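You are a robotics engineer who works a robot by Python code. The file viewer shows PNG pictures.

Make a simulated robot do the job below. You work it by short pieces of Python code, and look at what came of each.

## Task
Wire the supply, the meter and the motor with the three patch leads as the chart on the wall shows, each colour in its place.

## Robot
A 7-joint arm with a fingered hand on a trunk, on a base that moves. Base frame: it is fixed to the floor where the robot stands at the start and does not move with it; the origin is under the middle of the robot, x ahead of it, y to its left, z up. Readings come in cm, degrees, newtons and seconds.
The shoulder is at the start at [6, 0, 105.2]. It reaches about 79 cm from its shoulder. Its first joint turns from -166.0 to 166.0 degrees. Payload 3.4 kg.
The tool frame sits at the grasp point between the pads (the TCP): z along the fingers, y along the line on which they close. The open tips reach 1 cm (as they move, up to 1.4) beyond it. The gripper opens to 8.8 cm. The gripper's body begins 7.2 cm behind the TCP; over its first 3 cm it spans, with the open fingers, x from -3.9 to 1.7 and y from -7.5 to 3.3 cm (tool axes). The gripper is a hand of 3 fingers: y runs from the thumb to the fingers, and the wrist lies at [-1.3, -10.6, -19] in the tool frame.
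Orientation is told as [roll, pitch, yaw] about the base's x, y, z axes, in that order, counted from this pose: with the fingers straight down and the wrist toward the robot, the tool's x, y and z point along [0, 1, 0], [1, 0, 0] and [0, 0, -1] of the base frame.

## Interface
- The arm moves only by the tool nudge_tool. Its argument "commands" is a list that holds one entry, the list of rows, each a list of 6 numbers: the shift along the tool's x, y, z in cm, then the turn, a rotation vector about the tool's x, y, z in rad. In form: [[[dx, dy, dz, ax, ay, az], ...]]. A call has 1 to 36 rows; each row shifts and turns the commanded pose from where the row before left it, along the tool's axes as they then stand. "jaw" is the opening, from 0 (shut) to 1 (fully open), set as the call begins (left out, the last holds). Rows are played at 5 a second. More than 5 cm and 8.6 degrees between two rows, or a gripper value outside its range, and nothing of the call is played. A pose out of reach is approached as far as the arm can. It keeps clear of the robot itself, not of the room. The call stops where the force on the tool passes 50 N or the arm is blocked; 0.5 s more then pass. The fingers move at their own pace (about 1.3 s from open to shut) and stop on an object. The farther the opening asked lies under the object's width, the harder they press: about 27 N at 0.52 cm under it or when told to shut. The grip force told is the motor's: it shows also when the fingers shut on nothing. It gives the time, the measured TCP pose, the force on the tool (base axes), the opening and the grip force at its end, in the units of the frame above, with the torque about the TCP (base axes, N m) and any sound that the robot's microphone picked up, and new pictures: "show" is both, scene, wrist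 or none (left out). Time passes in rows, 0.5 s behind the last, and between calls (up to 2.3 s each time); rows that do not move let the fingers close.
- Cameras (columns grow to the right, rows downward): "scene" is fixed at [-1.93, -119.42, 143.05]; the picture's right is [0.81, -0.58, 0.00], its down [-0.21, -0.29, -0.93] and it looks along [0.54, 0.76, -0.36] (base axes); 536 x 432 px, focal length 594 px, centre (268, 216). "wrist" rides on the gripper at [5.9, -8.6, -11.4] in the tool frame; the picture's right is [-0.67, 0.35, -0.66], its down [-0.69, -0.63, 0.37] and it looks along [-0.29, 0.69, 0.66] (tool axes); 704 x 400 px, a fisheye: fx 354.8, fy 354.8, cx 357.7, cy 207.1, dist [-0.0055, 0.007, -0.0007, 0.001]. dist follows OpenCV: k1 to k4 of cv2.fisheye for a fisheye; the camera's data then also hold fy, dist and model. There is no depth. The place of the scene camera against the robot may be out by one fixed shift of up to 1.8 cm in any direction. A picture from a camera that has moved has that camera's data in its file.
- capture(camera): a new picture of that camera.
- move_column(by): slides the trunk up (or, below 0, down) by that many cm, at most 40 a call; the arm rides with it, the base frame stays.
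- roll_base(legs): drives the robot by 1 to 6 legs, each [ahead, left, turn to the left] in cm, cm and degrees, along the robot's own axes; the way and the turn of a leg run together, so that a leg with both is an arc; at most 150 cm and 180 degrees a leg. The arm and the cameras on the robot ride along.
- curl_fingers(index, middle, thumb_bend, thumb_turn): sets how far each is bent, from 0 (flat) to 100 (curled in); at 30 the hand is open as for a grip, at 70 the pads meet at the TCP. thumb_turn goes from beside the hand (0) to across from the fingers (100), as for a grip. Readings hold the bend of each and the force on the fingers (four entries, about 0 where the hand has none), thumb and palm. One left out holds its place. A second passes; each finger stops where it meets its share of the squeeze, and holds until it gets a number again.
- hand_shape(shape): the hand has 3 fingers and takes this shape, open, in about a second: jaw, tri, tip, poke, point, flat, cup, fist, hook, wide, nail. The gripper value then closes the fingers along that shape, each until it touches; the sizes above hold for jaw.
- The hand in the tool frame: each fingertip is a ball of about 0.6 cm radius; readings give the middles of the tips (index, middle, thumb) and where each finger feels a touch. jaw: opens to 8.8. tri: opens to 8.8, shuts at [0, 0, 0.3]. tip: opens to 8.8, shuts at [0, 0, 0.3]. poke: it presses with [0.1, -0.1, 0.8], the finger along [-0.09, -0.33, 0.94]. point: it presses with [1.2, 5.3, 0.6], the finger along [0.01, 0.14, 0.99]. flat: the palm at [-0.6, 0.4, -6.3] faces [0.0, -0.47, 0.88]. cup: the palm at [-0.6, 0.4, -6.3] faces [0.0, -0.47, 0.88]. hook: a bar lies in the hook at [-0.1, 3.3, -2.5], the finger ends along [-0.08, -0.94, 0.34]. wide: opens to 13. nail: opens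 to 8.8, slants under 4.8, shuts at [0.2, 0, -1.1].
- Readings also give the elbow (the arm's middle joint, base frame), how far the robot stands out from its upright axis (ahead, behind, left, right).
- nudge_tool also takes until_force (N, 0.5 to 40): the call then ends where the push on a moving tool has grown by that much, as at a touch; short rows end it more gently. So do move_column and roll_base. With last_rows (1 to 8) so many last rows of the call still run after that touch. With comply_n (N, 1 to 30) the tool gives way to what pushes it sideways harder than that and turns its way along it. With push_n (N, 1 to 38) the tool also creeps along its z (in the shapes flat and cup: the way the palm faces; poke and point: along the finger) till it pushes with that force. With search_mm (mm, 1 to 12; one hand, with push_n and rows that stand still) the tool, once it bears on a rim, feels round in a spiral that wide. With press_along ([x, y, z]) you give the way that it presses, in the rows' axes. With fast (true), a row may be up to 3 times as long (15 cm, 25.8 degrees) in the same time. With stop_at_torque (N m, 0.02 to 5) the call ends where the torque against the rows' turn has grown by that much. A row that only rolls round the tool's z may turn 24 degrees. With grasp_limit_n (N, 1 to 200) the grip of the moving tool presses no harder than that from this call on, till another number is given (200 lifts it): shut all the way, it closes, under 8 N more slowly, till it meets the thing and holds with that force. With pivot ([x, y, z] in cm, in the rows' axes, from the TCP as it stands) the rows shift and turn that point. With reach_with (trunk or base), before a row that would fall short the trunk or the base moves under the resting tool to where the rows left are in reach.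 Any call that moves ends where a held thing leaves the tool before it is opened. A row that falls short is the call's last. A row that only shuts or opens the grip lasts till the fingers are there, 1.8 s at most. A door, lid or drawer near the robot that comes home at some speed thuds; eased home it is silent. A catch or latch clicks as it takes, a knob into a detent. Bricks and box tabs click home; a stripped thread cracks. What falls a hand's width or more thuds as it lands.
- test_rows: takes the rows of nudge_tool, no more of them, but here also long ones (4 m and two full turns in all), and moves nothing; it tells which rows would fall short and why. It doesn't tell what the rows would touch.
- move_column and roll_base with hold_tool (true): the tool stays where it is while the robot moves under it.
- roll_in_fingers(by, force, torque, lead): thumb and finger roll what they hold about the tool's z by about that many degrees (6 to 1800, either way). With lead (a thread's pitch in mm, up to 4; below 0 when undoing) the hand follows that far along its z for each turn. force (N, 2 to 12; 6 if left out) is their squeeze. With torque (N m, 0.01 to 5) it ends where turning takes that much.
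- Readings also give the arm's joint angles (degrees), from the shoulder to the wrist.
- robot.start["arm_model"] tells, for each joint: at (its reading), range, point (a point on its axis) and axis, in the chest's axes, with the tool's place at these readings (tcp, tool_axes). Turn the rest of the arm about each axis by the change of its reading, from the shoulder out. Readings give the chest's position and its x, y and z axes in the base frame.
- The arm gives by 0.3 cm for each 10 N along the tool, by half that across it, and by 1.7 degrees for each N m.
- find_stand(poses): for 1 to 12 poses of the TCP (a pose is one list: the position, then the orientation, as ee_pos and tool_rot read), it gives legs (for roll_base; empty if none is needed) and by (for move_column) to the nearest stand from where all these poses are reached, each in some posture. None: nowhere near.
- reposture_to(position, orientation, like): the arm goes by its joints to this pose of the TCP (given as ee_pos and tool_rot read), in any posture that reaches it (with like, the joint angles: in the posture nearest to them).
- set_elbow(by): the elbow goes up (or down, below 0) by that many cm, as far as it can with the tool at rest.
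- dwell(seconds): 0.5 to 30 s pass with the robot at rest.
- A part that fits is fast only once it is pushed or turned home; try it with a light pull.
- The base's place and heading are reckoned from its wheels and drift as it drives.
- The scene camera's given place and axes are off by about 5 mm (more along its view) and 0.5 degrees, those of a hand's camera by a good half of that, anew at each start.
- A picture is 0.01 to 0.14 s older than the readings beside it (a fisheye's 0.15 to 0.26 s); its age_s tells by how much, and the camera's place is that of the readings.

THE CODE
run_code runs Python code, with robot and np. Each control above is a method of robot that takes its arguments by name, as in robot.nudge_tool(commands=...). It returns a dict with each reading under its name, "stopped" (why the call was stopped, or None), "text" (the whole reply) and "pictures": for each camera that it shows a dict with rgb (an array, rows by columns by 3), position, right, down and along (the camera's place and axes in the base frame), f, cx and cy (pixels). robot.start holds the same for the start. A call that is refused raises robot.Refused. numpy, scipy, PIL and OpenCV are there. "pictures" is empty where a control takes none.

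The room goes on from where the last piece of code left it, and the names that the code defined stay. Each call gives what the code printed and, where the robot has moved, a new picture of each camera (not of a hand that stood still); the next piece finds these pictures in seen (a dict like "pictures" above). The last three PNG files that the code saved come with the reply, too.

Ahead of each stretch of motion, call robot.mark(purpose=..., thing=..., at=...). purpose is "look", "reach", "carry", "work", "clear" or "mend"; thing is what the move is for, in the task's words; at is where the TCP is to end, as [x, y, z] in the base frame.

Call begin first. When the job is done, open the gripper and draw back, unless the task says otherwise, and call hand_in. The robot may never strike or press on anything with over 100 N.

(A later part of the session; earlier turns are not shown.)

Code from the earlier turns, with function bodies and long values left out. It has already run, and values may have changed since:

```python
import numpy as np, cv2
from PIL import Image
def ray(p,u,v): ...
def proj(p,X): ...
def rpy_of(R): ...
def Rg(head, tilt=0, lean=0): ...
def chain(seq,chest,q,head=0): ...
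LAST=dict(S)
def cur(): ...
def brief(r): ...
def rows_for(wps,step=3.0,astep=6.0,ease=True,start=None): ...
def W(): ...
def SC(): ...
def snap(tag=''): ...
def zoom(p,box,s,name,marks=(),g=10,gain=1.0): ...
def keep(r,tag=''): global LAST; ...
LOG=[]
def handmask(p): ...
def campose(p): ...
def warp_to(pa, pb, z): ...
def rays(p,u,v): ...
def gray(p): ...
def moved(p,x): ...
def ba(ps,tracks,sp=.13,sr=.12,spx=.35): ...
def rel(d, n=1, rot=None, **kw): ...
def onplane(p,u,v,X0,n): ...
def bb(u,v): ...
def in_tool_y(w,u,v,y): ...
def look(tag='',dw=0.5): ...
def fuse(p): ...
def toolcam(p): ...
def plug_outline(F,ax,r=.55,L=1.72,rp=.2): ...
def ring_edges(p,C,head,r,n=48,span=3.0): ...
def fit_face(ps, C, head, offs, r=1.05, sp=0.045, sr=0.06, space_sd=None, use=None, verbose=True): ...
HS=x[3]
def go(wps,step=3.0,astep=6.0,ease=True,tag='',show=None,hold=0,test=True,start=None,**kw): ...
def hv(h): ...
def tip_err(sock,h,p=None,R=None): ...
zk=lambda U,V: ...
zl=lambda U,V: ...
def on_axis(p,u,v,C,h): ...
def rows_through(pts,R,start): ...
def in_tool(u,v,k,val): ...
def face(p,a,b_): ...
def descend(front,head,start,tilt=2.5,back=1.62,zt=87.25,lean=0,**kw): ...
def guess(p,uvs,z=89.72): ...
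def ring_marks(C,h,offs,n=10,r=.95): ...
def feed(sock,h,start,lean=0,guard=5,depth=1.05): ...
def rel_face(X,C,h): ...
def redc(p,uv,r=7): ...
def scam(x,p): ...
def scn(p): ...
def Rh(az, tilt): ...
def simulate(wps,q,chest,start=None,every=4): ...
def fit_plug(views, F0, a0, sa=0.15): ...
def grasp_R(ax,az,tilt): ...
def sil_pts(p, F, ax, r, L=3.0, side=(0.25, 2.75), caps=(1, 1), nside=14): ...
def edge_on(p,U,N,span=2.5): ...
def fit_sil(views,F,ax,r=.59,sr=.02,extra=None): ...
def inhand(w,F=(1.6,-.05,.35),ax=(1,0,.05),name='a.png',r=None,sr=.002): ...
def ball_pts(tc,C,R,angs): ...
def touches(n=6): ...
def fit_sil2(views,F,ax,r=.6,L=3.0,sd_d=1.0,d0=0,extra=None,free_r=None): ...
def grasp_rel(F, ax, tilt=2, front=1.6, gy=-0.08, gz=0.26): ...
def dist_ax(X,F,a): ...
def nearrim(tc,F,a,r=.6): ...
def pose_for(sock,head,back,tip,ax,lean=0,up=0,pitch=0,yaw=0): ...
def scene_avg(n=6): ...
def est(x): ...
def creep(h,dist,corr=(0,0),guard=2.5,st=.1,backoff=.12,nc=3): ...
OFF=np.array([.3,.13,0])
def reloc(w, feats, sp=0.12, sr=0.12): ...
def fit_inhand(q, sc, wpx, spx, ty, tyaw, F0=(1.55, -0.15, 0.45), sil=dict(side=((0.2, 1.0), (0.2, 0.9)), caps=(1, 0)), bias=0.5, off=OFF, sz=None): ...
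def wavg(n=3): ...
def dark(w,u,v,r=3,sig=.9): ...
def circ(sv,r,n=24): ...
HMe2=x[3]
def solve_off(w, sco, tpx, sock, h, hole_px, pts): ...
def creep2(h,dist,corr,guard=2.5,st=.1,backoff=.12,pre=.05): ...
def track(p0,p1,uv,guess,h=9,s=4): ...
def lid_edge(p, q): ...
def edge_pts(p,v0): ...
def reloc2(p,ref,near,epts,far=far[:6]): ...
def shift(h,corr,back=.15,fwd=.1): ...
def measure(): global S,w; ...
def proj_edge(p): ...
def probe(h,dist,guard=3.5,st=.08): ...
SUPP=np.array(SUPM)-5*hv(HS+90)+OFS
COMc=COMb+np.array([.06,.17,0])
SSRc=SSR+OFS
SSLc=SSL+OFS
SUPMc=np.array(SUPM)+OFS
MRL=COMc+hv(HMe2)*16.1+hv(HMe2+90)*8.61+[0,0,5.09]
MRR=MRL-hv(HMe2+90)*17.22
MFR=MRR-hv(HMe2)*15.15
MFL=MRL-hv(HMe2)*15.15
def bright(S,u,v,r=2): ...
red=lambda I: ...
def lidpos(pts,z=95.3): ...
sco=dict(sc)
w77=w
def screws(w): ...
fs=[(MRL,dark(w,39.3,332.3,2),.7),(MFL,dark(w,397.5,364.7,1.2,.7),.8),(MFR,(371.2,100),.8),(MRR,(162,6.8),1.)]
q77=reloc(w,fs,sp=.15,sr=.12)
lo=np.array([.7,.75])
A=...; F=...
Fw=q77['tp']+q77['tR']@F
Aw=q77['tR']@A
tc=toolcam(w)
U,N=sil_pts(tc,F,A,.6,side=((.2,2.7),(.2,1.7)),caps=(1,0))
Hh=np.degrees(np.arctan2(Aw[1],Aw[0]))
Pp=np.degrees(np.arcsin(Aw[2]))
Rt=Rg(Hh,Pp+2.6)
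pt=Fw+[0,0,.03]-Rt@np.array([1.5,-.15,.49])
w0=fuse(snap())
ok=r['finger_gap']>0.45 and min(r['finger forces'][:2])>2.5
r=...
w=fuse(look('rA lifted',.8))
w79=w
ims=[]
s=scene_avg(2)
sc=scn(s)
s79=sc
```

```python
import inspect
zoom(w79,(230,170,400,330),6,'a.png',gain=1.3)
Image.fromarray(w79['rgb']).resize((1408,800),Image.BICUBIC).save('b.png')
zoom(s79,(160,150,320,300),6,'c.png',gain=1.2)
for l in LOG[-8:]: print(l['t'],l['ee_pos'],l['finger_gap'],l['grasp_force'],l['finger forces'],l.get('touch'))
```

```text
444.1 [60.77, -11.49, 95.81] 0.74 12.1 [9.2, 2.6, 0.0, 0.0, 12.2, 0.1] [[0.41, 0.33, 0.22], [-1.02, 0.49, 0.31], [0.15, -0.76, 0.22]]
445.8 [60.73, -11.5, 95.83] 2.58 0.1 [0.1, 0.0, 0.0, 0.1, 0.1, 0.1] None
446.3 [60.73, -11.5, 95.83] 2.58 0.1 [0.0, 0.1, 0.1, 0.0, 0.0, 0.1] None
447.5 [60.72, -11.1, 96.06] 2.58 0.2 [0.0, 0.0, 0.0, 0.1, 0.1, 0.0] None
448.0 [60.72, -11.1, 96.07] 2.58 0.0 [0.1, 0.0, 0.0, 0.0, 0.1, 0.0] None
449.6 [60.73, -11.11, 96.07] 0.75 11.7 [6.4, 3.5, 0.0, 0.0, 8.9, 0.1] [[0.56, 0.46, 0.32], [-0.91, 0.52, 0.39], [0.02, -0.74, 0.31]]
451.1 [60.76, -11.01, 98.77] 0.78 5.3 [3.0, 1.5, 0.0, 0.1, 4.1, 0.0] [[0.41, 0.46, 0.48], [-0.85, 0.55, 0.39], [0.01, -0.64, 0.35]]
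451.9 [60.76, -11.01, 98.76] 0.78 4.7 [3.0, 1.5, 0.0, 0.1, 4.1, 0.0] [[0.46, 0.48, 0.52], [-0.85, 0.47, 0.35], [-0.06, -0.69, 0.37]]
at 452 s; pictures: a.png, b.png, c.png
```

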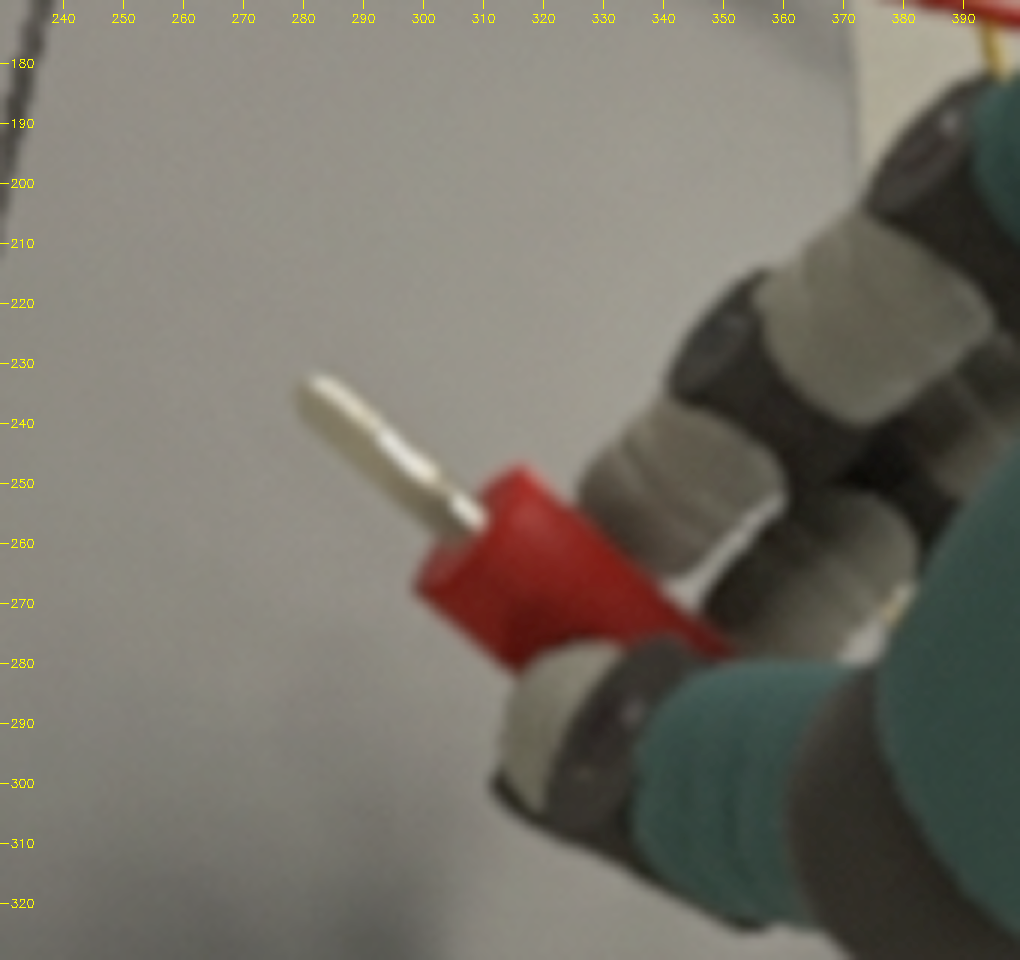

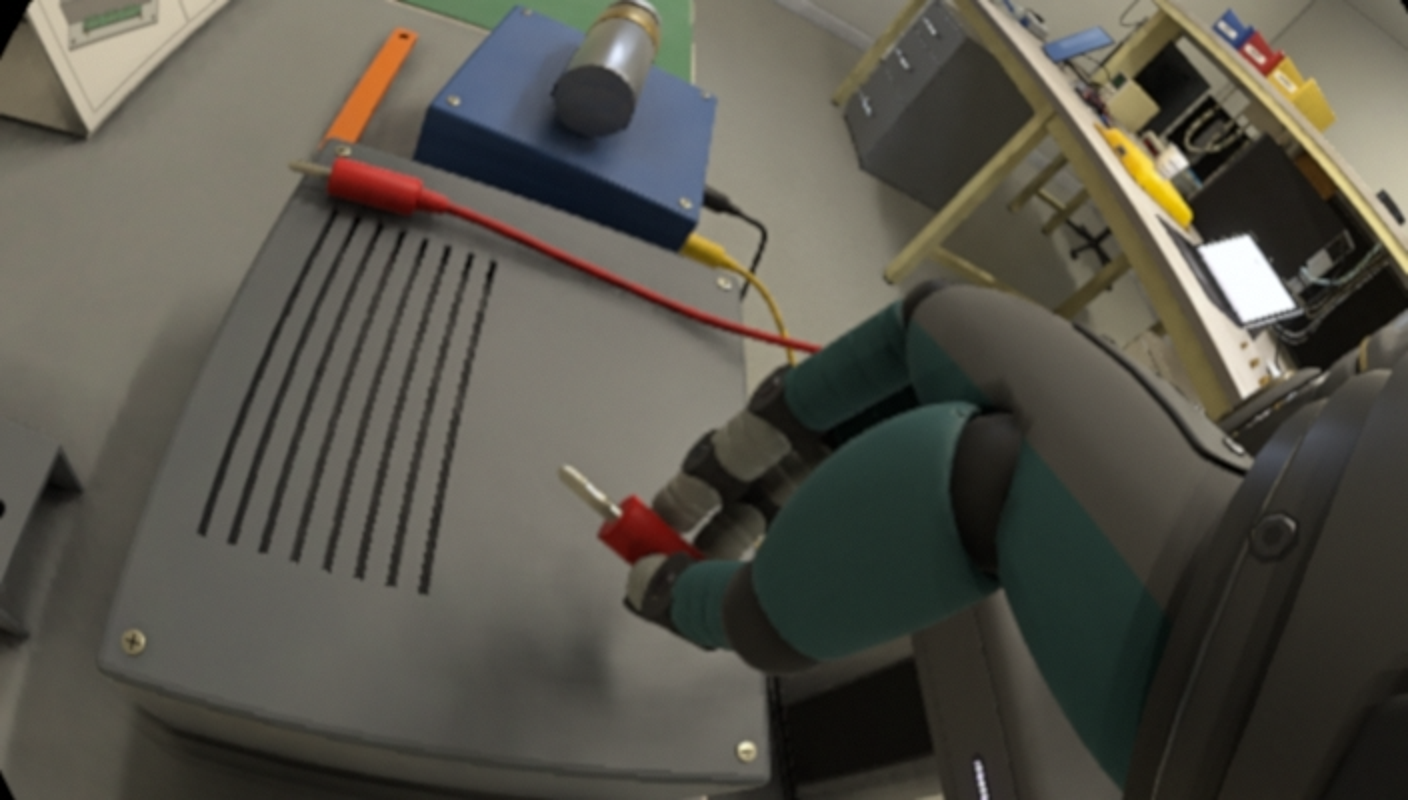

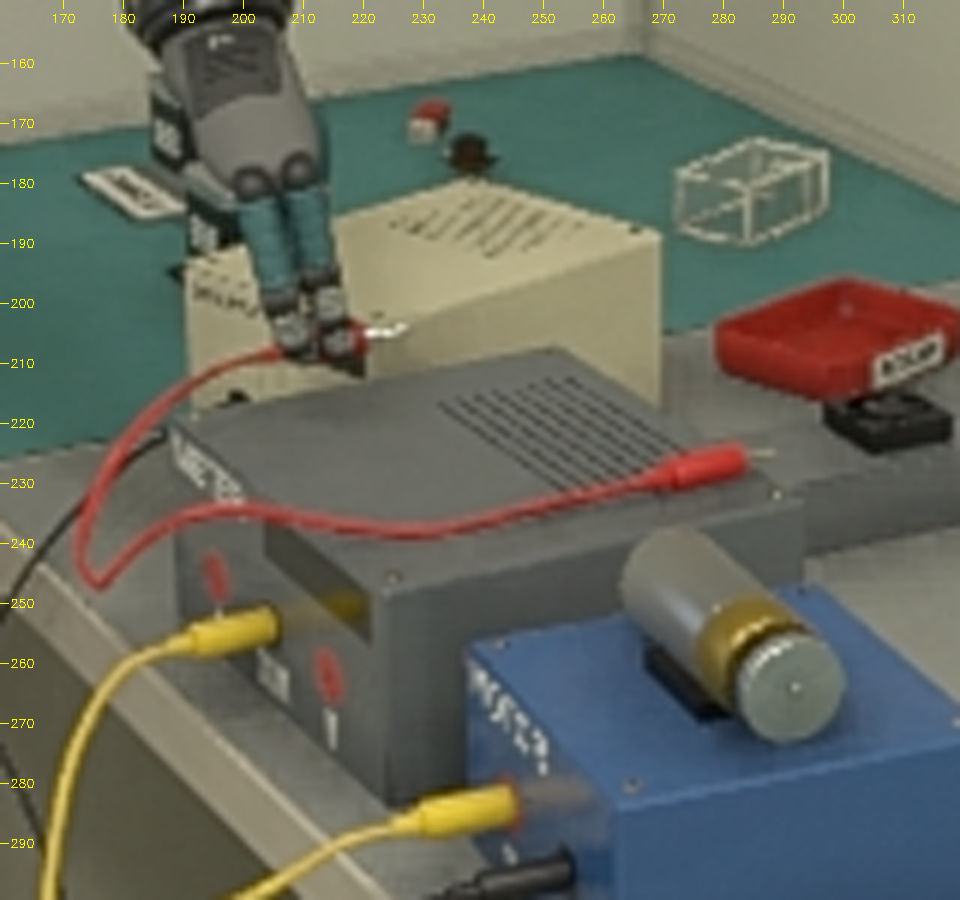

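```python
prev=None
for l in LOG:
    if l['finger_gap']<1.3 and l['finger_gap']>.3:
        t=l.get('touch');ft=np.array(l['fingertips'])
        print(l['t'],np.round(l['ee_pos'],1).tolist(),np.round(l['tool_rot']).tolist(),l['finger_gap'],l['grasp_force'],[l['finger forces'][i] for i in (0,1,4)],'tz',None if t is None else [x[2] if x is not None else None for x in t],'ft',ft.round(2).tolist())
```

```text
[-0.86, 0.77, 0.22], [0.01, -1.22, 0.2]]
274.5 [45.7, -30.5, 90.6] [2.0, -0.0, -103.0] 0.67 12.4 [5.8, 4.3, 10.3] tz [0.39, 0.51, 0.27] ft [[0.55, 0.87, 0.26], [-0.99, 0.83, 0.39], [0.04, -1.08, 0.2]]
275.3 [45.8, -30.5, 90.6] [2.0, -0.0, -103.0] 0.67 11.6 [5.8, 4.3, 10.4] tz [0.41, 0.4, 0.31] ft [[0.55, 0.87, 0.26], [-0.99, 0.83, 0.39], [0.04, -1.08, 0.2]]
277.9 [50.7, -31.7, 90.4] [4.0, 0.0, -102.0] 0.67 11.6 [5.8, 4.2, 10.3] tz [0.39, 0.4, 0.29] ft [[0.55, 0.87, 0.26], [-0.99, 0.83, 0.39], [0.04, -1.08, 0.2]]
278.7 [50.7, -31.7, 90.4] [4.0, 0.0, -102.0] 0.67 12.1 [5.9, 4.3, 10.4] tz [0.35, 0.42, 0.28] ft [[0.55, 0.87, 0.26], [-0.99, 0.83, 0.39], [0.04, -1.08, 0.2]]
283.7 [51.8, -31.8, 90.0] [4.0, 0.0, -102.0] 0.71 11.9 [5.8, 4.0, 10.7] tz [0.47, 0.42, 0.33] ft [[0.55, 0.87, 0.26], [-0.84, 0.77, 0.29], [0.07, -1.16, 0.17]]
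284.2 [51.8, -32.0, 89.9] [4.0, 0.0, -102.0] 0.71 11.9 [5.6, 3.9, 11.0] tz [0.45, 0.44, 0.32] ft [[0.55, 0.87, 0.26], [-0.84, 0.77, 0.29], [0.0, -1.2, 0.19]]
287.3 [53.3, -32.4, 90.2] [4.0, 0.0, -102.0] 0.56 22.1 [11.3, 7.5, 19.0] tz [0.47, 0.39, 0.33] ft [[0.27, 0.76, 0.25], [-0.92, 0.8, 0.23], [-0.32, -1.13, 0.25]]
287.8 [53.3, -32.4, 90.2] [4.0, 0.0, -102.0] 0.5 22.1 [10.6, 7.7, 18.2] tz [0.4, 0.54, 0.4] ft [[0.27, 0.76, 0.25], [-1.06, 0.83, 0.38], [-0.25, -1.17, 0.21]]
289.1 [53.2, -32.3, 90.1] [4.0, 0.0, -102.0] 0.45 22.1 [11.5, 7.7, 17.8] tz [0.34, 0.53, 0.35] ft [[0.27, 0.76, 0.25], [-1.0, 0.68, 0.43], [-0.05, -1.04, 0.21]]
289.8 [53.0, -32.2, 90.1] [4.0, 0.0, -102.0] 0.45 21.8 [11.6, 7.4, 17.9] tz [0.42, 0.52, 0.4] ft [[0.27, 0.76, 0.25], [-1.0, 0.68, 0.43], [-0.05, -1.04, 0.21]]
302.3 [62.0, -51.9, 87.3] [2.0, -0.0, -99.0] 0.6 12.2 [8.2, 5.1, 12.0] tz [0.4, 0.56, 0.32] ft [[0.51, 0.78, 0.36], [-1.04, 0.92, 0.32], [-0.03, -1.12, 0.16]]
302.8 [62.0, -51.9, 87.3] [2.0, -0.0, -99.0] 0.68 12.4 [8.0, 5.6, 12.2] tz [0.33, 0.56, 0.34] ft [[0.53, 0.86, 0.3], [-1.04, 0.92, 0.32], [-0.03, -1.12, 0.16]]
304.3 [62.2, -52.0, 90.1] [2.0, -0.0, -99.0] 0.68 12.2 [8.0, 3.6, 11.6] tz [0.28, 0.33, 0.31] ft [[0.53, 0.86, 0.3], [-1.04, 0.92, 0.32], [-0.03, -1.12, 0.16]]
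304.8 [62.2, -52.0, 90.1] [2.0, -0.0, -99.0] 0.68 11.9 [7.9, 3.6, 11.6] tz [0.4, 0.29, 0.35] ft [[0.53, 0.86, 0.3], [-1.04, 0.92, 0.32], [-0.03, -1.12, 0.16]]
310.9 [46.4, -14.4, 90.8] [2.0, 1.0, -96.0] 0.66 12.1 [7.3, 4.5, 11.8] tz [0.34, 0.32, 0.35] ft [[0.65, 0.86, 0.24], [-0.94, 0.98, 0.31], [-0.03, -1.12, 0.16]]
311.7 [46.4, -14.4, 90.8] [2.0, 1.0, -96.0] 0.66 11.9 [7.3, 4.5, 11.8] tz [0.29, 0.3, 0.31] ft [[0.65, 0.86, 0.24], [-0.94, 0.98, 0.31], [-0.03, -1.12, 0.16]]
314.2 [51.4, -15.1, 90.2] [3.0, -0.0, -98.0] 0.69 11.8 [7.7, 3.6, 11.2] tz [0.35, 0.28, 0.28] ft [[0.65, 0.86, 0.24], [-0.94, 0.98, 0.31], [0.12, -1.1, 0.2]]
315.0 [51.4, -15.1, 90.2] [3.0, -0.0, -98.0] 0.69 12.2 [7.5, 3.8, 11.4] tz [0.36, 0.27, 0.26] ft [[0.65, 0.86, 0.24], [-0.94, 0.98, 0.31], [0.12, -1.1, 0.2]]
318.0 [52.1, -15.0, 90.3] [3.0, -0.0, -98.0] 0.69 11.9 [7.4, 4.1, 11.1] tz [0.42, 0.26, 0.3] ft [[0.65, 0.86, 0.24], [-0.94, 0.98, 0.31], [-0.03, -1.12, 0.2]]
318.5 [52.0, -15.1, 90.1] [3.0, -0.0, -98.0] 0.69 12.3 [7.3, 4.1, 11.3] tz [0.36, 0.33, 0.3] ft [[0.65, 0.86, 0.24], [-0.94, 0.98, 0.31], [-0.03, -1.12, 0.2]]
320.9 [52.1, -15.0, 89.9] [3.0, -0.0, -98.0] 0.68 12.4 [8.0, 4.3, 11.6] tz [0.37, 0.45, 0.27] ft [[0.65, 0.86, 0.24], [-0.89, 0.9, 0.36], [-0.03, -1.12, 0.2]]
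321.4 [52.1, -15.0, 89.9] [3.0, -0.0, -98.0] 0.68 12.2 [8.0, 4.5, 11.7] tz [0.34, 0.38, 0.26] ft [[0.65, 0.86, 0.24], [-0.89, 0.9, 0.36], [-0.03, -1.12, 0.2]]
322.1 [52.0, -15.2, 89.9] [3.0, -0.0, -98.0] 0.6 12.0 [7.5, 4.4, 11.3] tz [0.39, 0.39, 0.41] ft [[0.65, 0.86, 0.24], [-1.04, 0.93, 0.36], [-0.03, -1.12, 0.2]]
322.6 [52.0, -15.2, 89.9] [3.0, -0.0, -98.0] 0.6 12.0 [7.5, 4.3, 11.3] tz [0.42, 0.37, 0.38] ft [[0.65, 0.86, 0.24], [-1.04, 0.93, 0.36], [-0.03, -1.12, 0.2]]
324.5 [52.1, -15.3, 90.1] [3.0, -0.0, -98.0] 0.6 11.5 [7.3, 4.4, 11.4] tz [0.41, 0.35, 0.32] ft [[0.65, 0.86, 0.24], [-1.04, 0.93, 0.36], [-0.03, -1.12, 0.2]]
325.1 [52.1, -15.3, 90.1] [3.0, -0.0, -98.0] 0.6 11.9 [7.5, 4.4, 11.3] tz [0.4, 0.39, 0.35] ft [[0.65, 0.86, 0.24], [-1.04, 0.93, 0.36], [-0.03, -1.12, 0.2]]
325.8 [52.1, -15.1, 90.0] [3.0, -0.0, -98.0] 0.6 12.5 [7.6, 4.4, 11.3] tz [0.46, 0.39, 0.43] ft [[0.65, 0.86, 0.24], [-1.04, 0.93, 0.36], [-0.03, -1.12, 0.2]]
326.3 [52.1, -15.1, 90.0] [3.0, -0.0, -98.0] 0.6 11.9 [7.4, 4.3, 11.4] tz [0.34, 0.41, 0.37] ft [[0.65, 0.86, 0.24], [-1.04, 0.93, 0.36], [-0.03, -1.12, 0.2]]
328.8 [52.6, -15.2, 90.0] [3.0, -0.0, -98.0] 0.63 12.5 [7.8, 4.6, 10.7] tz [0.36, 0.41, 0.27] ft [[0.58, 0.8, 0.39], [-0.83, 0.77, 0.26], [-0.03, -1.12, 0.2]]
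329.6 [52.6, -15.2, 90.0] [3.0, -0.0, -98.0] 0.63 12.2 [7.7, 4.6, 10.7] tz [0.44, 0.41, 0.27] ft [[0.58, 0.8, 0.39], [-0.83, 0.77, 0.26], [-0.03, -1.12, 0.2]]
332.6 [54.0, -15.4, 90.0] [2.0, -0.0, -98.0] 0.49 22.1 [14.2, 8.7, 20.4] tz [0.32, 0.28, 0.36] ft [[0.25, 0.78, 0.43], [-0.99, 0.82, 0.24], [-0.15, -1.01, 0.17]]
333.1 [54.0, -15.4, 90.0] [2.0, -0.0, -98.0] 0.49 21.8 [14.4, 8.7, 20.5] tz [0.4, 0.3, 0.3] ft [[0.25, 0.78, 0.43], [-0.99, 0.82, 0.24], [-0.15, -1.01, 0.17]]
334.7 [53.7, -15.3, 90.1] [3.0, -0.0, -98.0] 0.51 21.9 [13.2, 7.1, 20.3] tz [0.36, 0.3, 0.34] ft [[0.25, 0.78, 0.43], [-0.88, 0.82, 0.27], [0.07, -0.95, 0.17]]
354.5 [78.9, -21.6, 87.2] [2.0, 0.0, 67.0] 0.54 11.7 [8.9, 3.4, 13.1] tz [0.43, 0.31, 0.35] ft [[0.43, 0.65, 0.33], [-1.01, 0.76, 0.37], [-0.05, -1.3, 0.32]]
355.9 [78.8, -21.7, 90.1] [2.0, 0.0, 67.0] 0.53 12.0 [8.8, 3.5, 12.4] tz [0.37, 0.31, 0.22] ft [[0.43, 0.65, 0.33], [-1.01, 0.76, 0.37], [-0.05, -1.3, 0.32]]
356.4 [78.8, -21.7, 90.1] [2.0, 0.0, 67.0] 0.53 12.7 [8.8, 3.5, 12.4] tz [0.46, 0.39, 0.35] ft [[0.43, 0.65, 0.33], [-1.01, 0.76, 0.37], [-0.05, -1.3, 0.32]]
363.6 [61.6, -1.7, 98.0] [4.0, -15.0, -80.0] 0.53 12.8 [7.9, 4.6, 11.1] tz [0.47, 0.25, 0.43] ft [[0.49, 0.59, 0.4], [-0.99, 0.9, 0.37], [-0.07, -1.27, 0.35]]
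364.6 [61.5, -1.7, 97.9] [4.0, -15.0, -80.0] 0.59 11.8 [8.7, 4.6, 11.9] tz [0.39, 0.26, 0.44] ft [[0.49, 0.59, 0.4], [-0.93, 0.95, 0.3], [-0.08, -1.21, 0.19]]
365.1 [61.5, -1.7, 98.0] [4.0, -15.0, -80.0] 0.55 12.1 [8.8, 4.1, 12.1] tz [0.41, 0.38, 0.49] ft [[0.64, 0.64, 0.42], [-0.93, 0.95, 0.3], [-0.03, -1.22, 0.28]]
365.9 [61.5, -1.7, 98.0] [4.0, -15.0, -80.0] 0.55 12.0 [8.6, 3.4, 11.5] tz [0.39, 0.38, 0.43] ft [[0.64, 0.64, 0.42], [-0.96, 0.83, 0.31], [0.06, -1.14, 0.23]]
366.8 [61.5, -1.7, 98.0] [4.0, -15.0, -80.0] 0.41 12.2 [8.1, 1.7, 9.7] tz [0.52, 0.53, 0.41] ft [[0.41, 0.83, 0.54], [-0.88, 0.66, 0.21], [0.19, -0.98, 0.13]]
367.6 [61.5, -1.7, 98.0] [4.0, -15.0, -80.0] 0.42 7.8 [5.7, 1.0, 6.3] tz [0.48, 0.96, 0.41] ft [[0.48, 0.55, 0.34], [-0.87, 0.62, 0.19], [-0.07, -1.11, 0.21]]
378.0 [70.4, -10.3, 95.5] [1.0, 0.0, -121.0] 0.73 0.0 [0.0, 0.0, 2.6] tz [None, None, 1.13] ft [[0.5, 0.79, 0.3], [-0.93, 0.74, 0.27], [-0.02, -1.42, 0.29]]
440.2 [59.6, -11.2, 95.6] [2.0, -0.0, -129.0] 0.75 12.3 [9.2, 3.2, 11.2] tz [0.42, 0.27, 0.19] ft [[0.63, 0.71, 0.43], [-0.83, 0.99, 0.26], [-0.03, -1.24, 0.18]]
441.7 [59.4, -11.0, 98.7] [2.0, -0.0, -129.0] 0.66 12.4 [7.8, 3.3, 11.6] tz [0.29, 0.28, 0.15] ft [[0.63, 0.63, 0.42], [-1.0, 1.0, 0.3], [-0.03, -1.24, 0.18]]
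442.2 [59.5, -11.0, 98.7] [2.0, -0.0, -129.0] 0.66 12.2 [7.9, 3.3, 11.6] tz [0.38, 0.32, 0.12] ft [[0.63, 0.63, 0.42], [-1.0, 1.0, 0.3], [-0.03, -1.24, 0.18]]
444.1 [60.8, -11.5, 95.8] [4.0, 0.0, -127.0] 0.74 12.1 [9.2, 2.6, 12.2] tz [0.22, 0.31, 0.22] ft [[0.45, 0.54, 0.41], [-1.02, 0.96, 0.34], [-0.03, -1.24, 0.18]]
449.6 [60.7, -11.1, 96.1] [13.0, 0.0, -121.0] 0.75 11.7 [6.4, 3.5, 8.9] tz [0.32, 0.39, 0.31] ft [[0.48, 0.79, 0.33], [-0.9, 0.9, 0.39], [0.01, -0.99, 0.19]]
451.1 [60.8, -11.0, 98.8] [13.0, -0.0, -121.0] 0.78 5.3 [3.0, 1.5, 4.1] tz [0.48, 0.39, 0.35] ft [[0.36, 0.99, 0.27], [-0.9, 0.9, 0.39], [0.01, -1.07, 0.23]]
451.9 [60.8, -11.0, 98.8] [13.0, -0.0, -121.0] 0.78 4.7 [3.0, 1.5, 4.1] tz [0.52, 0.35, 0.37] ft [[0.36, 0.99, 0.27], [-0.9, 0.9, 0.39], [0.01, -1.07, 0.23]]
at 452 s; pictures: none, as the robot has not moved
```

```python
for X in (MFL,MFR,MRL,MRR): print(X,proj(w79,X))
f=[(MFL,dark(w79,373,375,1.5),.5),(MFR,dark(w79,362,142,1.5),.7),(MRL,dark(w79,66.3,320.3,1.5),.5),(MRR,dark(w79,171.3,75,1.5),.7)]
print([x[1] for x in f])
q79=reloc(w79,f)
print(q79['tp'],cur()[0])
zoom(s79,(195,192,240,220),22,'a.png',g=5)
zoom(w79,(265,220,365,300),11,'b.png',g=5,gain=1.2)
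```

```text
[57.453 -6.789 94.869] [373.161 378.14 ]
[ 55.532 -23.901  94.869] [362.554 142.188]
[72.509 -8.479 94.869] [ 66.382 324.033]
[ 70.588 -25.591  94.869] [171.097  76.065]
[array([373.1, 376. ]), array([360.5, 143.5]), array([ 65.8, 320.5]), array([169.8,  74.7])]
shift [-0.034  0.13  -0.003] turn [-0.173  0.098  0.001] res [-1.571  0.064  1.605 -3.111 -0.024  1.163  1.62   0.739]
[ 60.676 -10.967  98.663] [ 60.76 -11.01  98.76]
at 452 s; pictures: a.png, b.png
```

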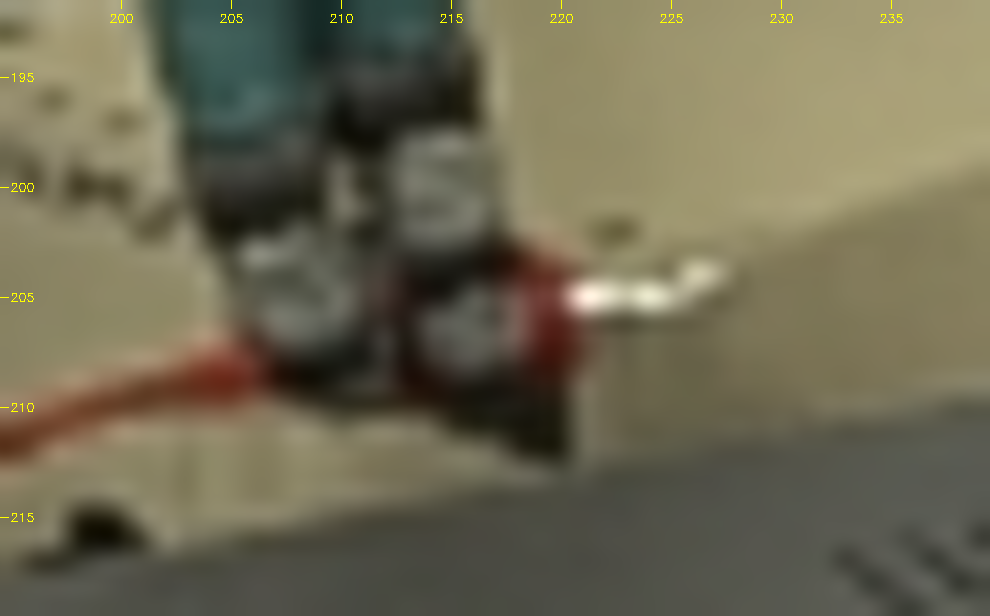

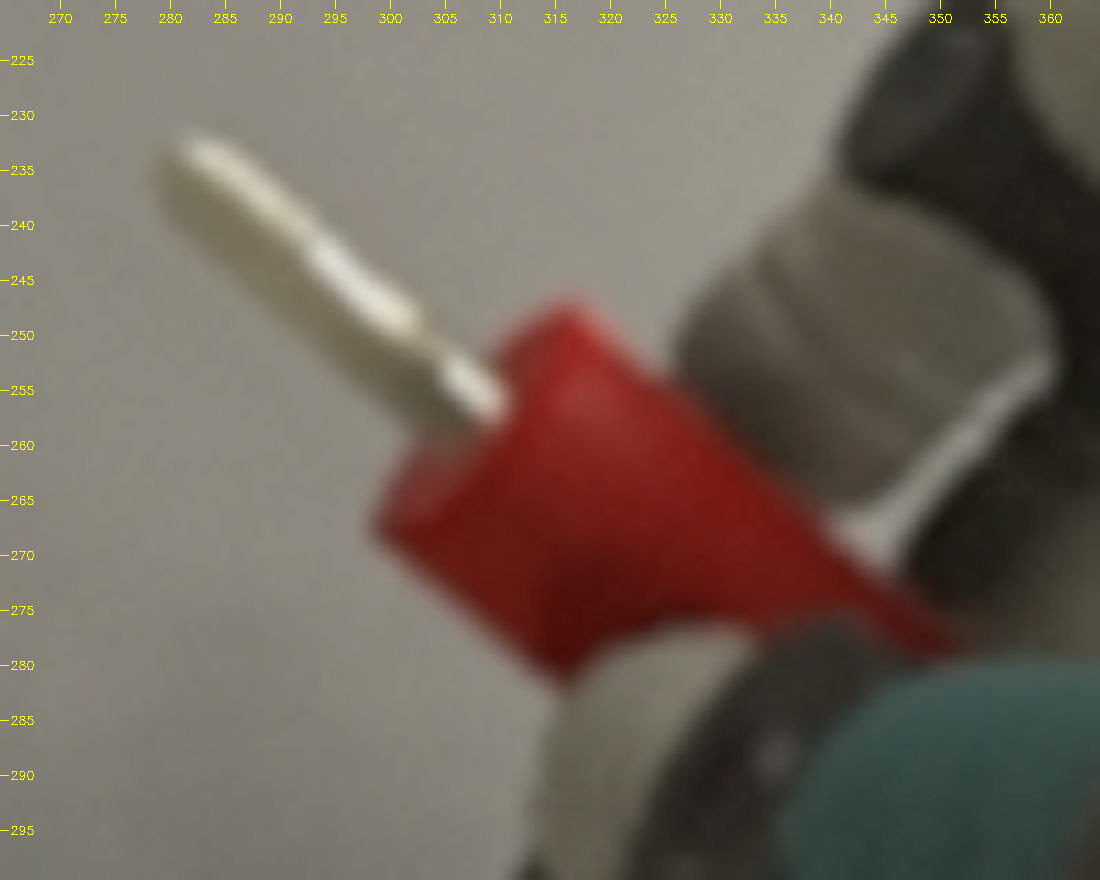

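```python
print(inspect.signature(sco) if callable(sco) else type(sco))
f=[(MFL,np.array([373.1,375.6]),.5),(MFR,np.array([362.0,141.6]),1.),(MRL,np.array([66.0,320.3]),.5),(MRR,np.array([171.3,74.8]),1.)]
q79=reloc(w79,f)
lo=np.array([.8,.65])
F,A=fit_inhand(q79,s79,{0:np.array([307.2,257.3]),1.7:np.array([279.7,233.7])},{-.25:np.array([219.5,205.8])-lo,-3.6:np.array([204.5,208.6])-lo,1.35:np.array([226,204.5])-lo},-.1,0.0,F0=(1.5,-.1,.6))
for y in (-.2,-.1,0):
    o,d=ray(toolcam(q79),279.7,233.7);t=o+d*(y-o[1])/d[1];o,d=ray(toolcam(q79),307.2,257.3);fr=o+d*(y-o[1])/d[1];print(y,t,fr,np.linalg.norm(t-fr))
print('world axis',cur()[1]@A)
```

```text
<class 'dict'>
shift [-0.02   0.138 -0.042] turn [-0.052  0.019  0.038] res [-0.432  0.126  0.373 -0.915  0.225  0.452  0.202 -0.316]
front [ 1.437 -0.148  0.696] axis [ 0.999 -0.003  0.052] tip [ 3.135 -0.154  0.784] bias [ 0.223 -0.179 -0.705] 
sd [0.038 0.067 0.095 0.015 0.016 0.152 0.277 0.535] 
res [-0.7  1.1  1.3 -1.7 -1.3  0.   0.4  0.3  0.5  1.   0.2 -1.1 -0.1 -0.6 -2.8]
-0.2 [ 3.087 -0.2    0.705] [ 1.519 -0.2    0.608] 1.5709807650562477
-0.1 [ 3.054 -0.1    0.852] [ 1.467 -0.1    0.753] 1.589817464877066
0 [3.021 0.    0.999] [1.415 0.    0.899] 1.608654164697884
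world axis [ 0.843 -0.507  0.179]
at 452 s; pictures: none, as the robot has not moved
```

```python
print(OFF, sco['cx'],s79['cx'],sco['cy'],s79['cy'])
for n,X in (('MFL',MFL),('MFR',MFR),('MRL',MRL),('MRR',MRR),('COM',COMc),('A',COMc+5*hv(HMe2+90)),('V',COMc-5*hv(HMe2+90)),('SSL',SSLc),('SSR',SSRc)): print(n,proj(s79,X-OFF),proj(sco,X))
zoom(s79,(180,195,300,275),9,'a.png',marks=[tuple(proj(s79,X-OFF)+[.8,.65]) for X in (MFL,MFR,MRL,MRR,SSLc,SSRc)])
zoom(s79,(180,195,300,275),9,'b.png')
tp,tR=q79['tp'],q79['tR']
ft=np.array(LAST['fingertips'])
zoom(s79,(195,192,240,220),22,'c.png',g=5,marks=[tuple(proj(s79,tp+tR@x-OFF)+[.8,.65]) for x in list(ft)+[np.array([3.07,-.1,.85]),np.array([3.087,-.2,.705]),np.array([1.47,-.1,.753]),np.array([1.52,-.2,.61])]])
```

```text
[0.3  0.13 0.  ] 268.0 268.0 216.0 216.0
MFL [191.465 217.852] [191.465 217.852]
MFR [224.254 244.325] [224.254 244.325]
MRL [250.695 207.404] [250.695 207.404]
MRR [288.203 231.266] [288.203 231.266]
COM [203.523 252.93 ] [203.523 252.93 ]
A [194.523 244.886] [194.523 244.886]
V [213.111 261.5  ] [213.111 261.5  ]
SSL [194.785 192.272] [194.785 192.272]
SSR [221.639 201.47 ] [221.639 201.47 ]
at 452 s; pictures: a.png, b.png, c.png
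```

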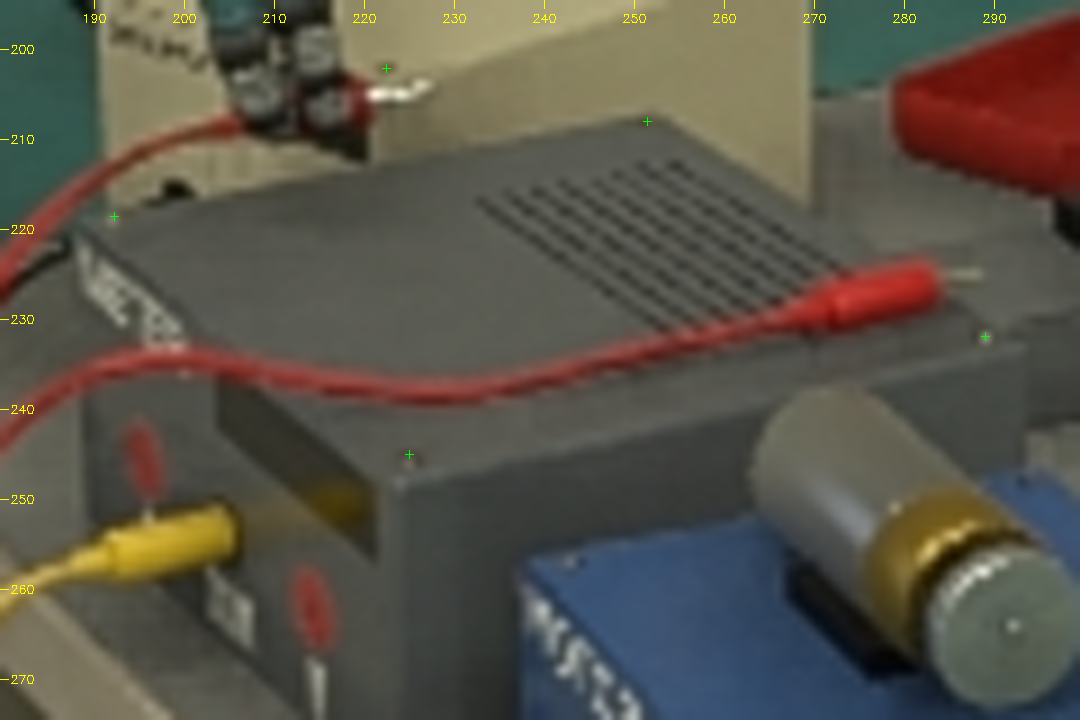

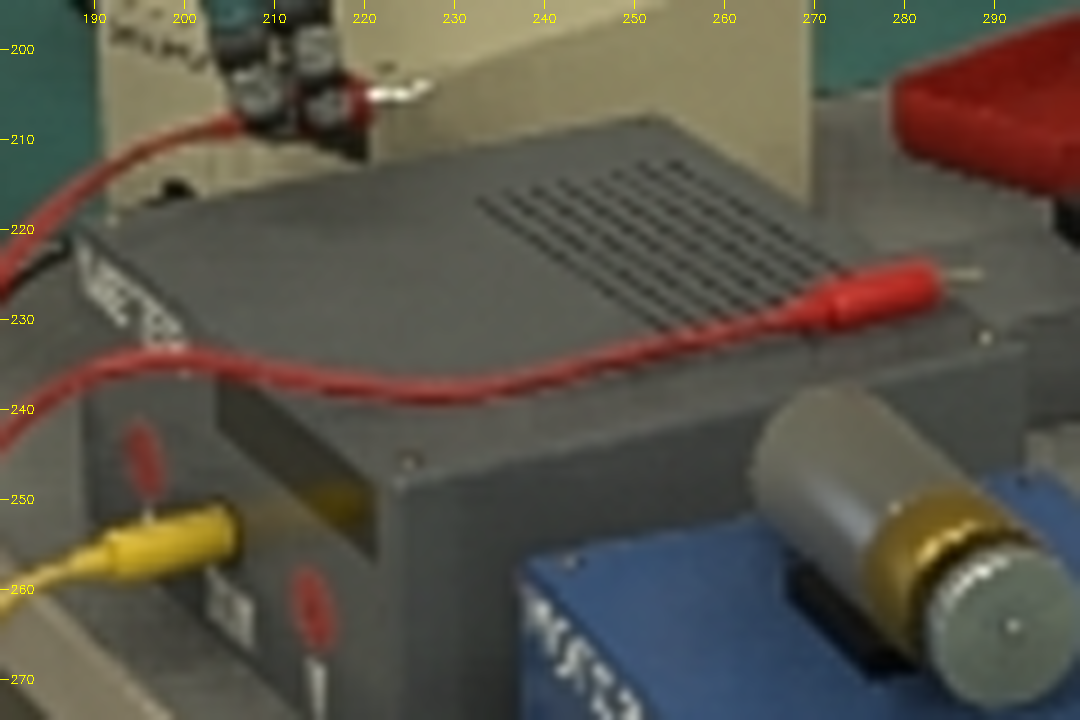

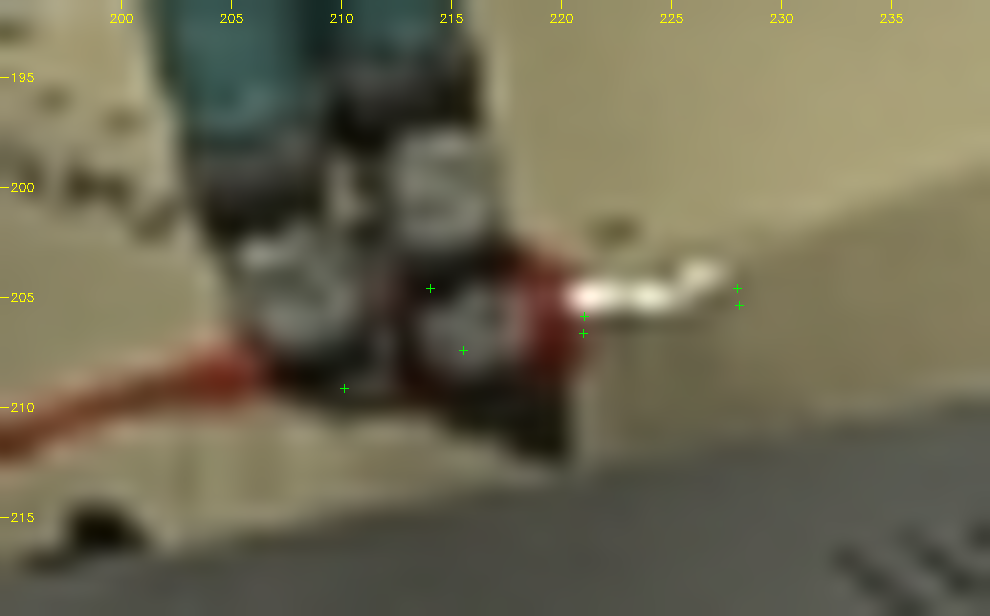

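```python
TIP=np.array([3.11,-.22,.68]);PAX=np.array([1,-.003,.052])
ph,Rh=pose_for(SUPP,HS,1.8,TIP,PAX,lean=15,pitch=1,up=7.4)
print(ph,rpy_of(Rh))
robot.mark(purpose='carry',thing='red lead, first plug to supply +',at=[float(v) for v in pose_for(SUPP,HS,-1.7,TIP,PAX,lean=15,pitch=1)[0]])
r=go([((60.6,-6.5,99.0),Rg(-11,8.7,7.5)),(ph,Rh)],step=1.2,astep=3.6,hold=1)
w80=wavg(2);s80=scene_avg(4)
print(LAST['touch'],LAST['finger forces'])
zoom(w80,(0,0,704,400),2,'a.png',g=50)
zoom(w80,(265,220,365,300),11,'b.png',g=5,gain=1.2)
zoom(s80,(160,170,300,270),8,'c.png')
```

```text
[61.713 -1.56  97.649] [  4.023 -14.988 -79.426]
{'stopped': None, 't': 455.6, 'ee_pos': [61.69, -1.78, 97.59], 'tool_rot': [4.3, -15.0, -79.4], 'force': [-0.3, -0.1, -0.1], 'wrist_torque': [0.02, 0.0, 0.03], 'finger_gap': 0.82, 'grasp_force': 4.7, 'finger forces': [2.6, 1.1, 0.0, 0.0, 3.5, 0.1], 'fingertips': [[0.36, 0.99, 0.27], [-0.9, 0.9, 0.39], [0.01, -1.07, 0.23]], 'joint angles': [-28.9, 26.6, 13.8, 93.4, -50.1, 92.6, 136.0]}
  > touch: [[0.46, 0.47, 0.49], [-0.94, 0.47, 0.39], [0.03, -0.79, 0.47]]
  > joints allow a turn about the tool's z of: [80.0, -90.0]
[[0.46, 0.47, 0.49], [-0.94, 0.47, 0.39], [0.03, -0.79, 0.47]] [2.6, 1.1, 0.0, 0.0, 3.5, 0.1]
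at 456 s; pictures: scene, wrist, a.png, b.png, c.png
```

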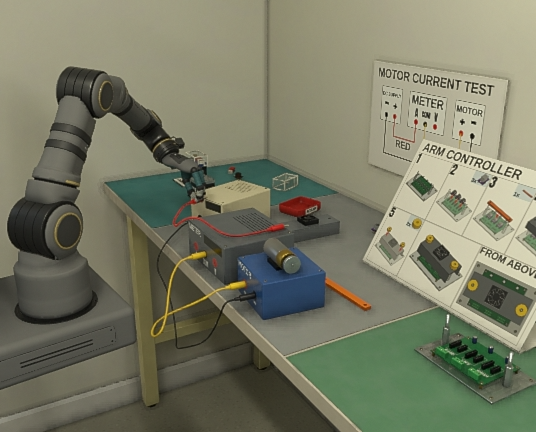

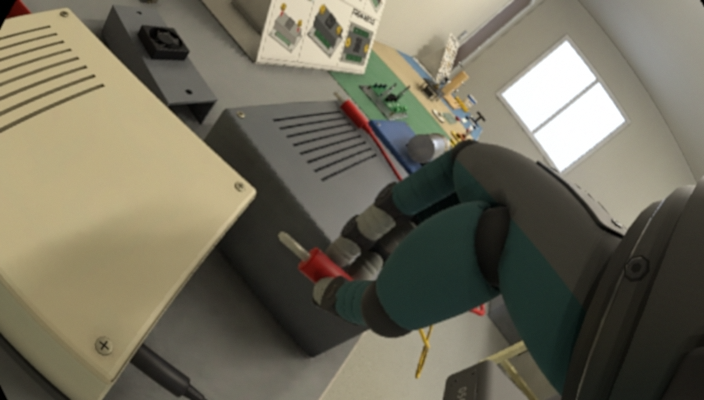

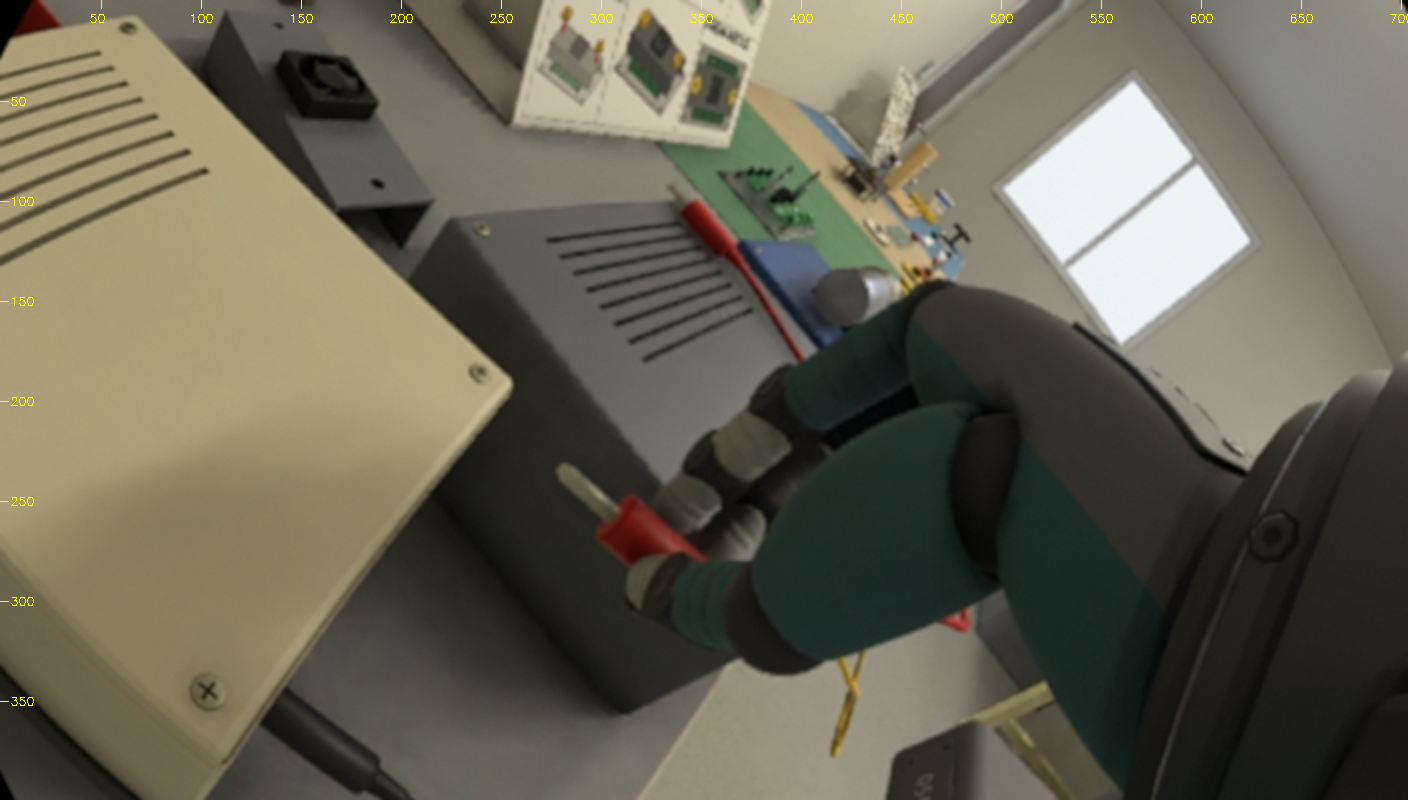

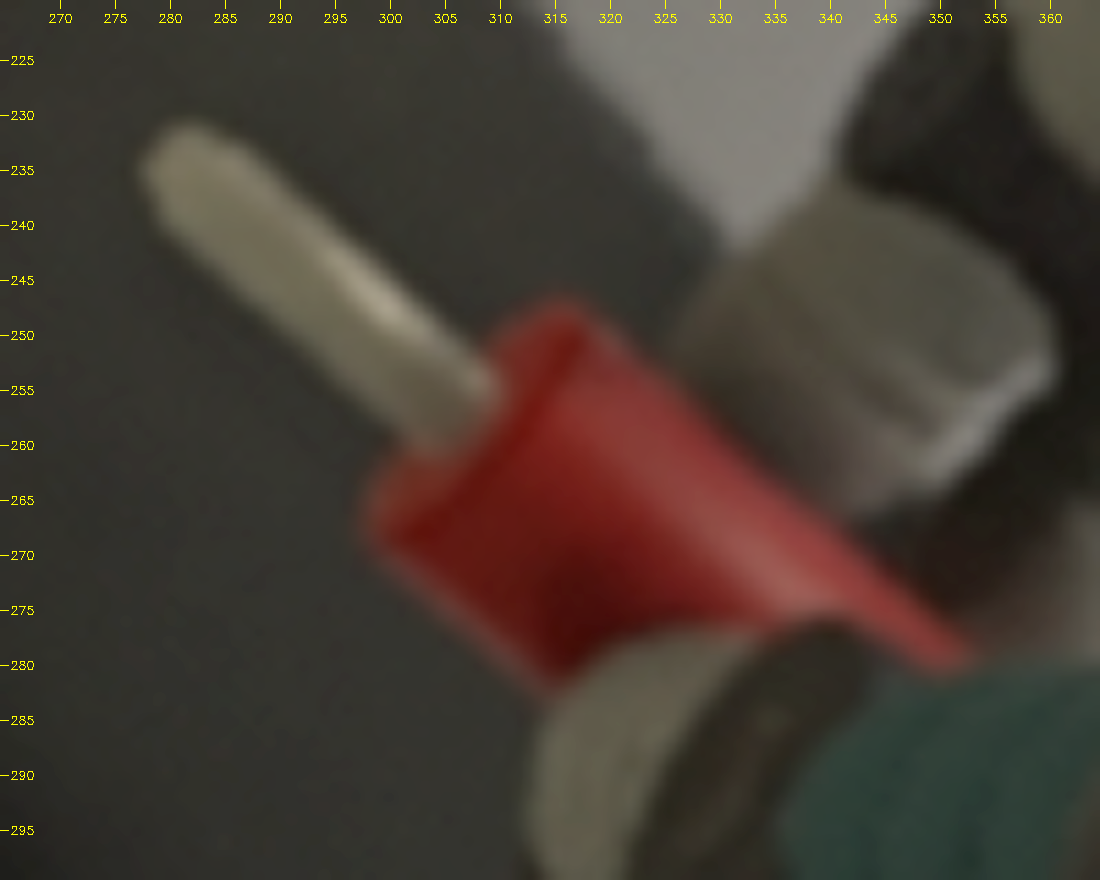

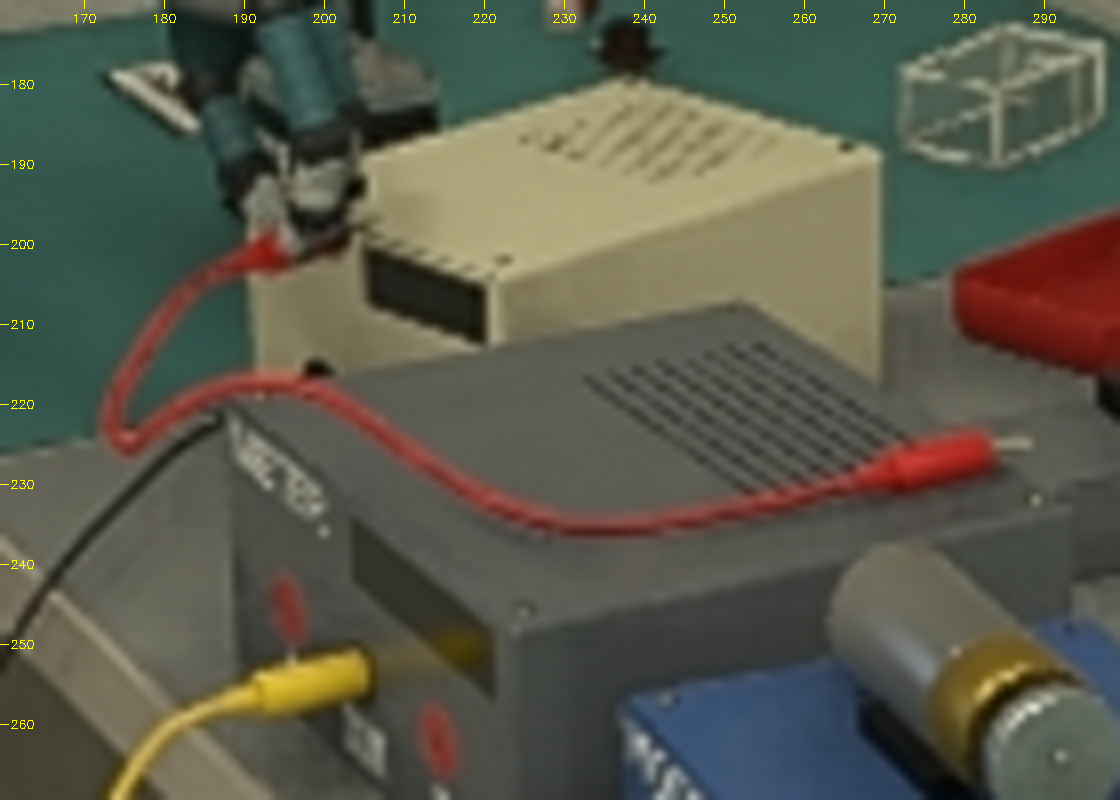

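```python
print(proj(w80,SSLc),proj(w80,SSRc),proj(w80,MRL))
a,b=dark(w80,103.7,345.3,2),dark(w80,239.2,186.3,2);print(a,b)
q80=reloc(w80,[(SSLc,a,.4),(SSRc,b,.5)])
tp,tR=q80['tp'],q80['tR'];print(tp-cur()[0])
m=[tp+tR@(TIP-PAX*d) for d in (0,1.7,4.7,5.9)]
zoom(s80,(180,185,230,222),20,'a.png',g=5,marks=[tuple(proj(s80,x-OFF)+[.85,.5]) for x in m+[SSRc,SUPMc,SUPMc-hv(HS)*3]])
zoom(s80,(180,185,230,222),20,'b.png',g=5)
zoom(q80,(60,170,280,400),4,'c.png',marks=[SSLc,SSRc,SUPMc,SUPMc-hv(HS)*3,SUPMc-hv(HS)*4.2,SUPP],gain=1.4)
```

```text
[103.107 343.694] [238.242 187.339] [239.506 113.874]
[103.5 344.9] [239.9 185.1]
shift [ 0.041 -0.068 -0.219] turn [ 0.027  0.027 -0.109] res [-0.18  -0.539  0.213  1.192]
[ 0.121 -0.084 -0.252]
at 456 s; pictures: a.png, b.png, c.png
```

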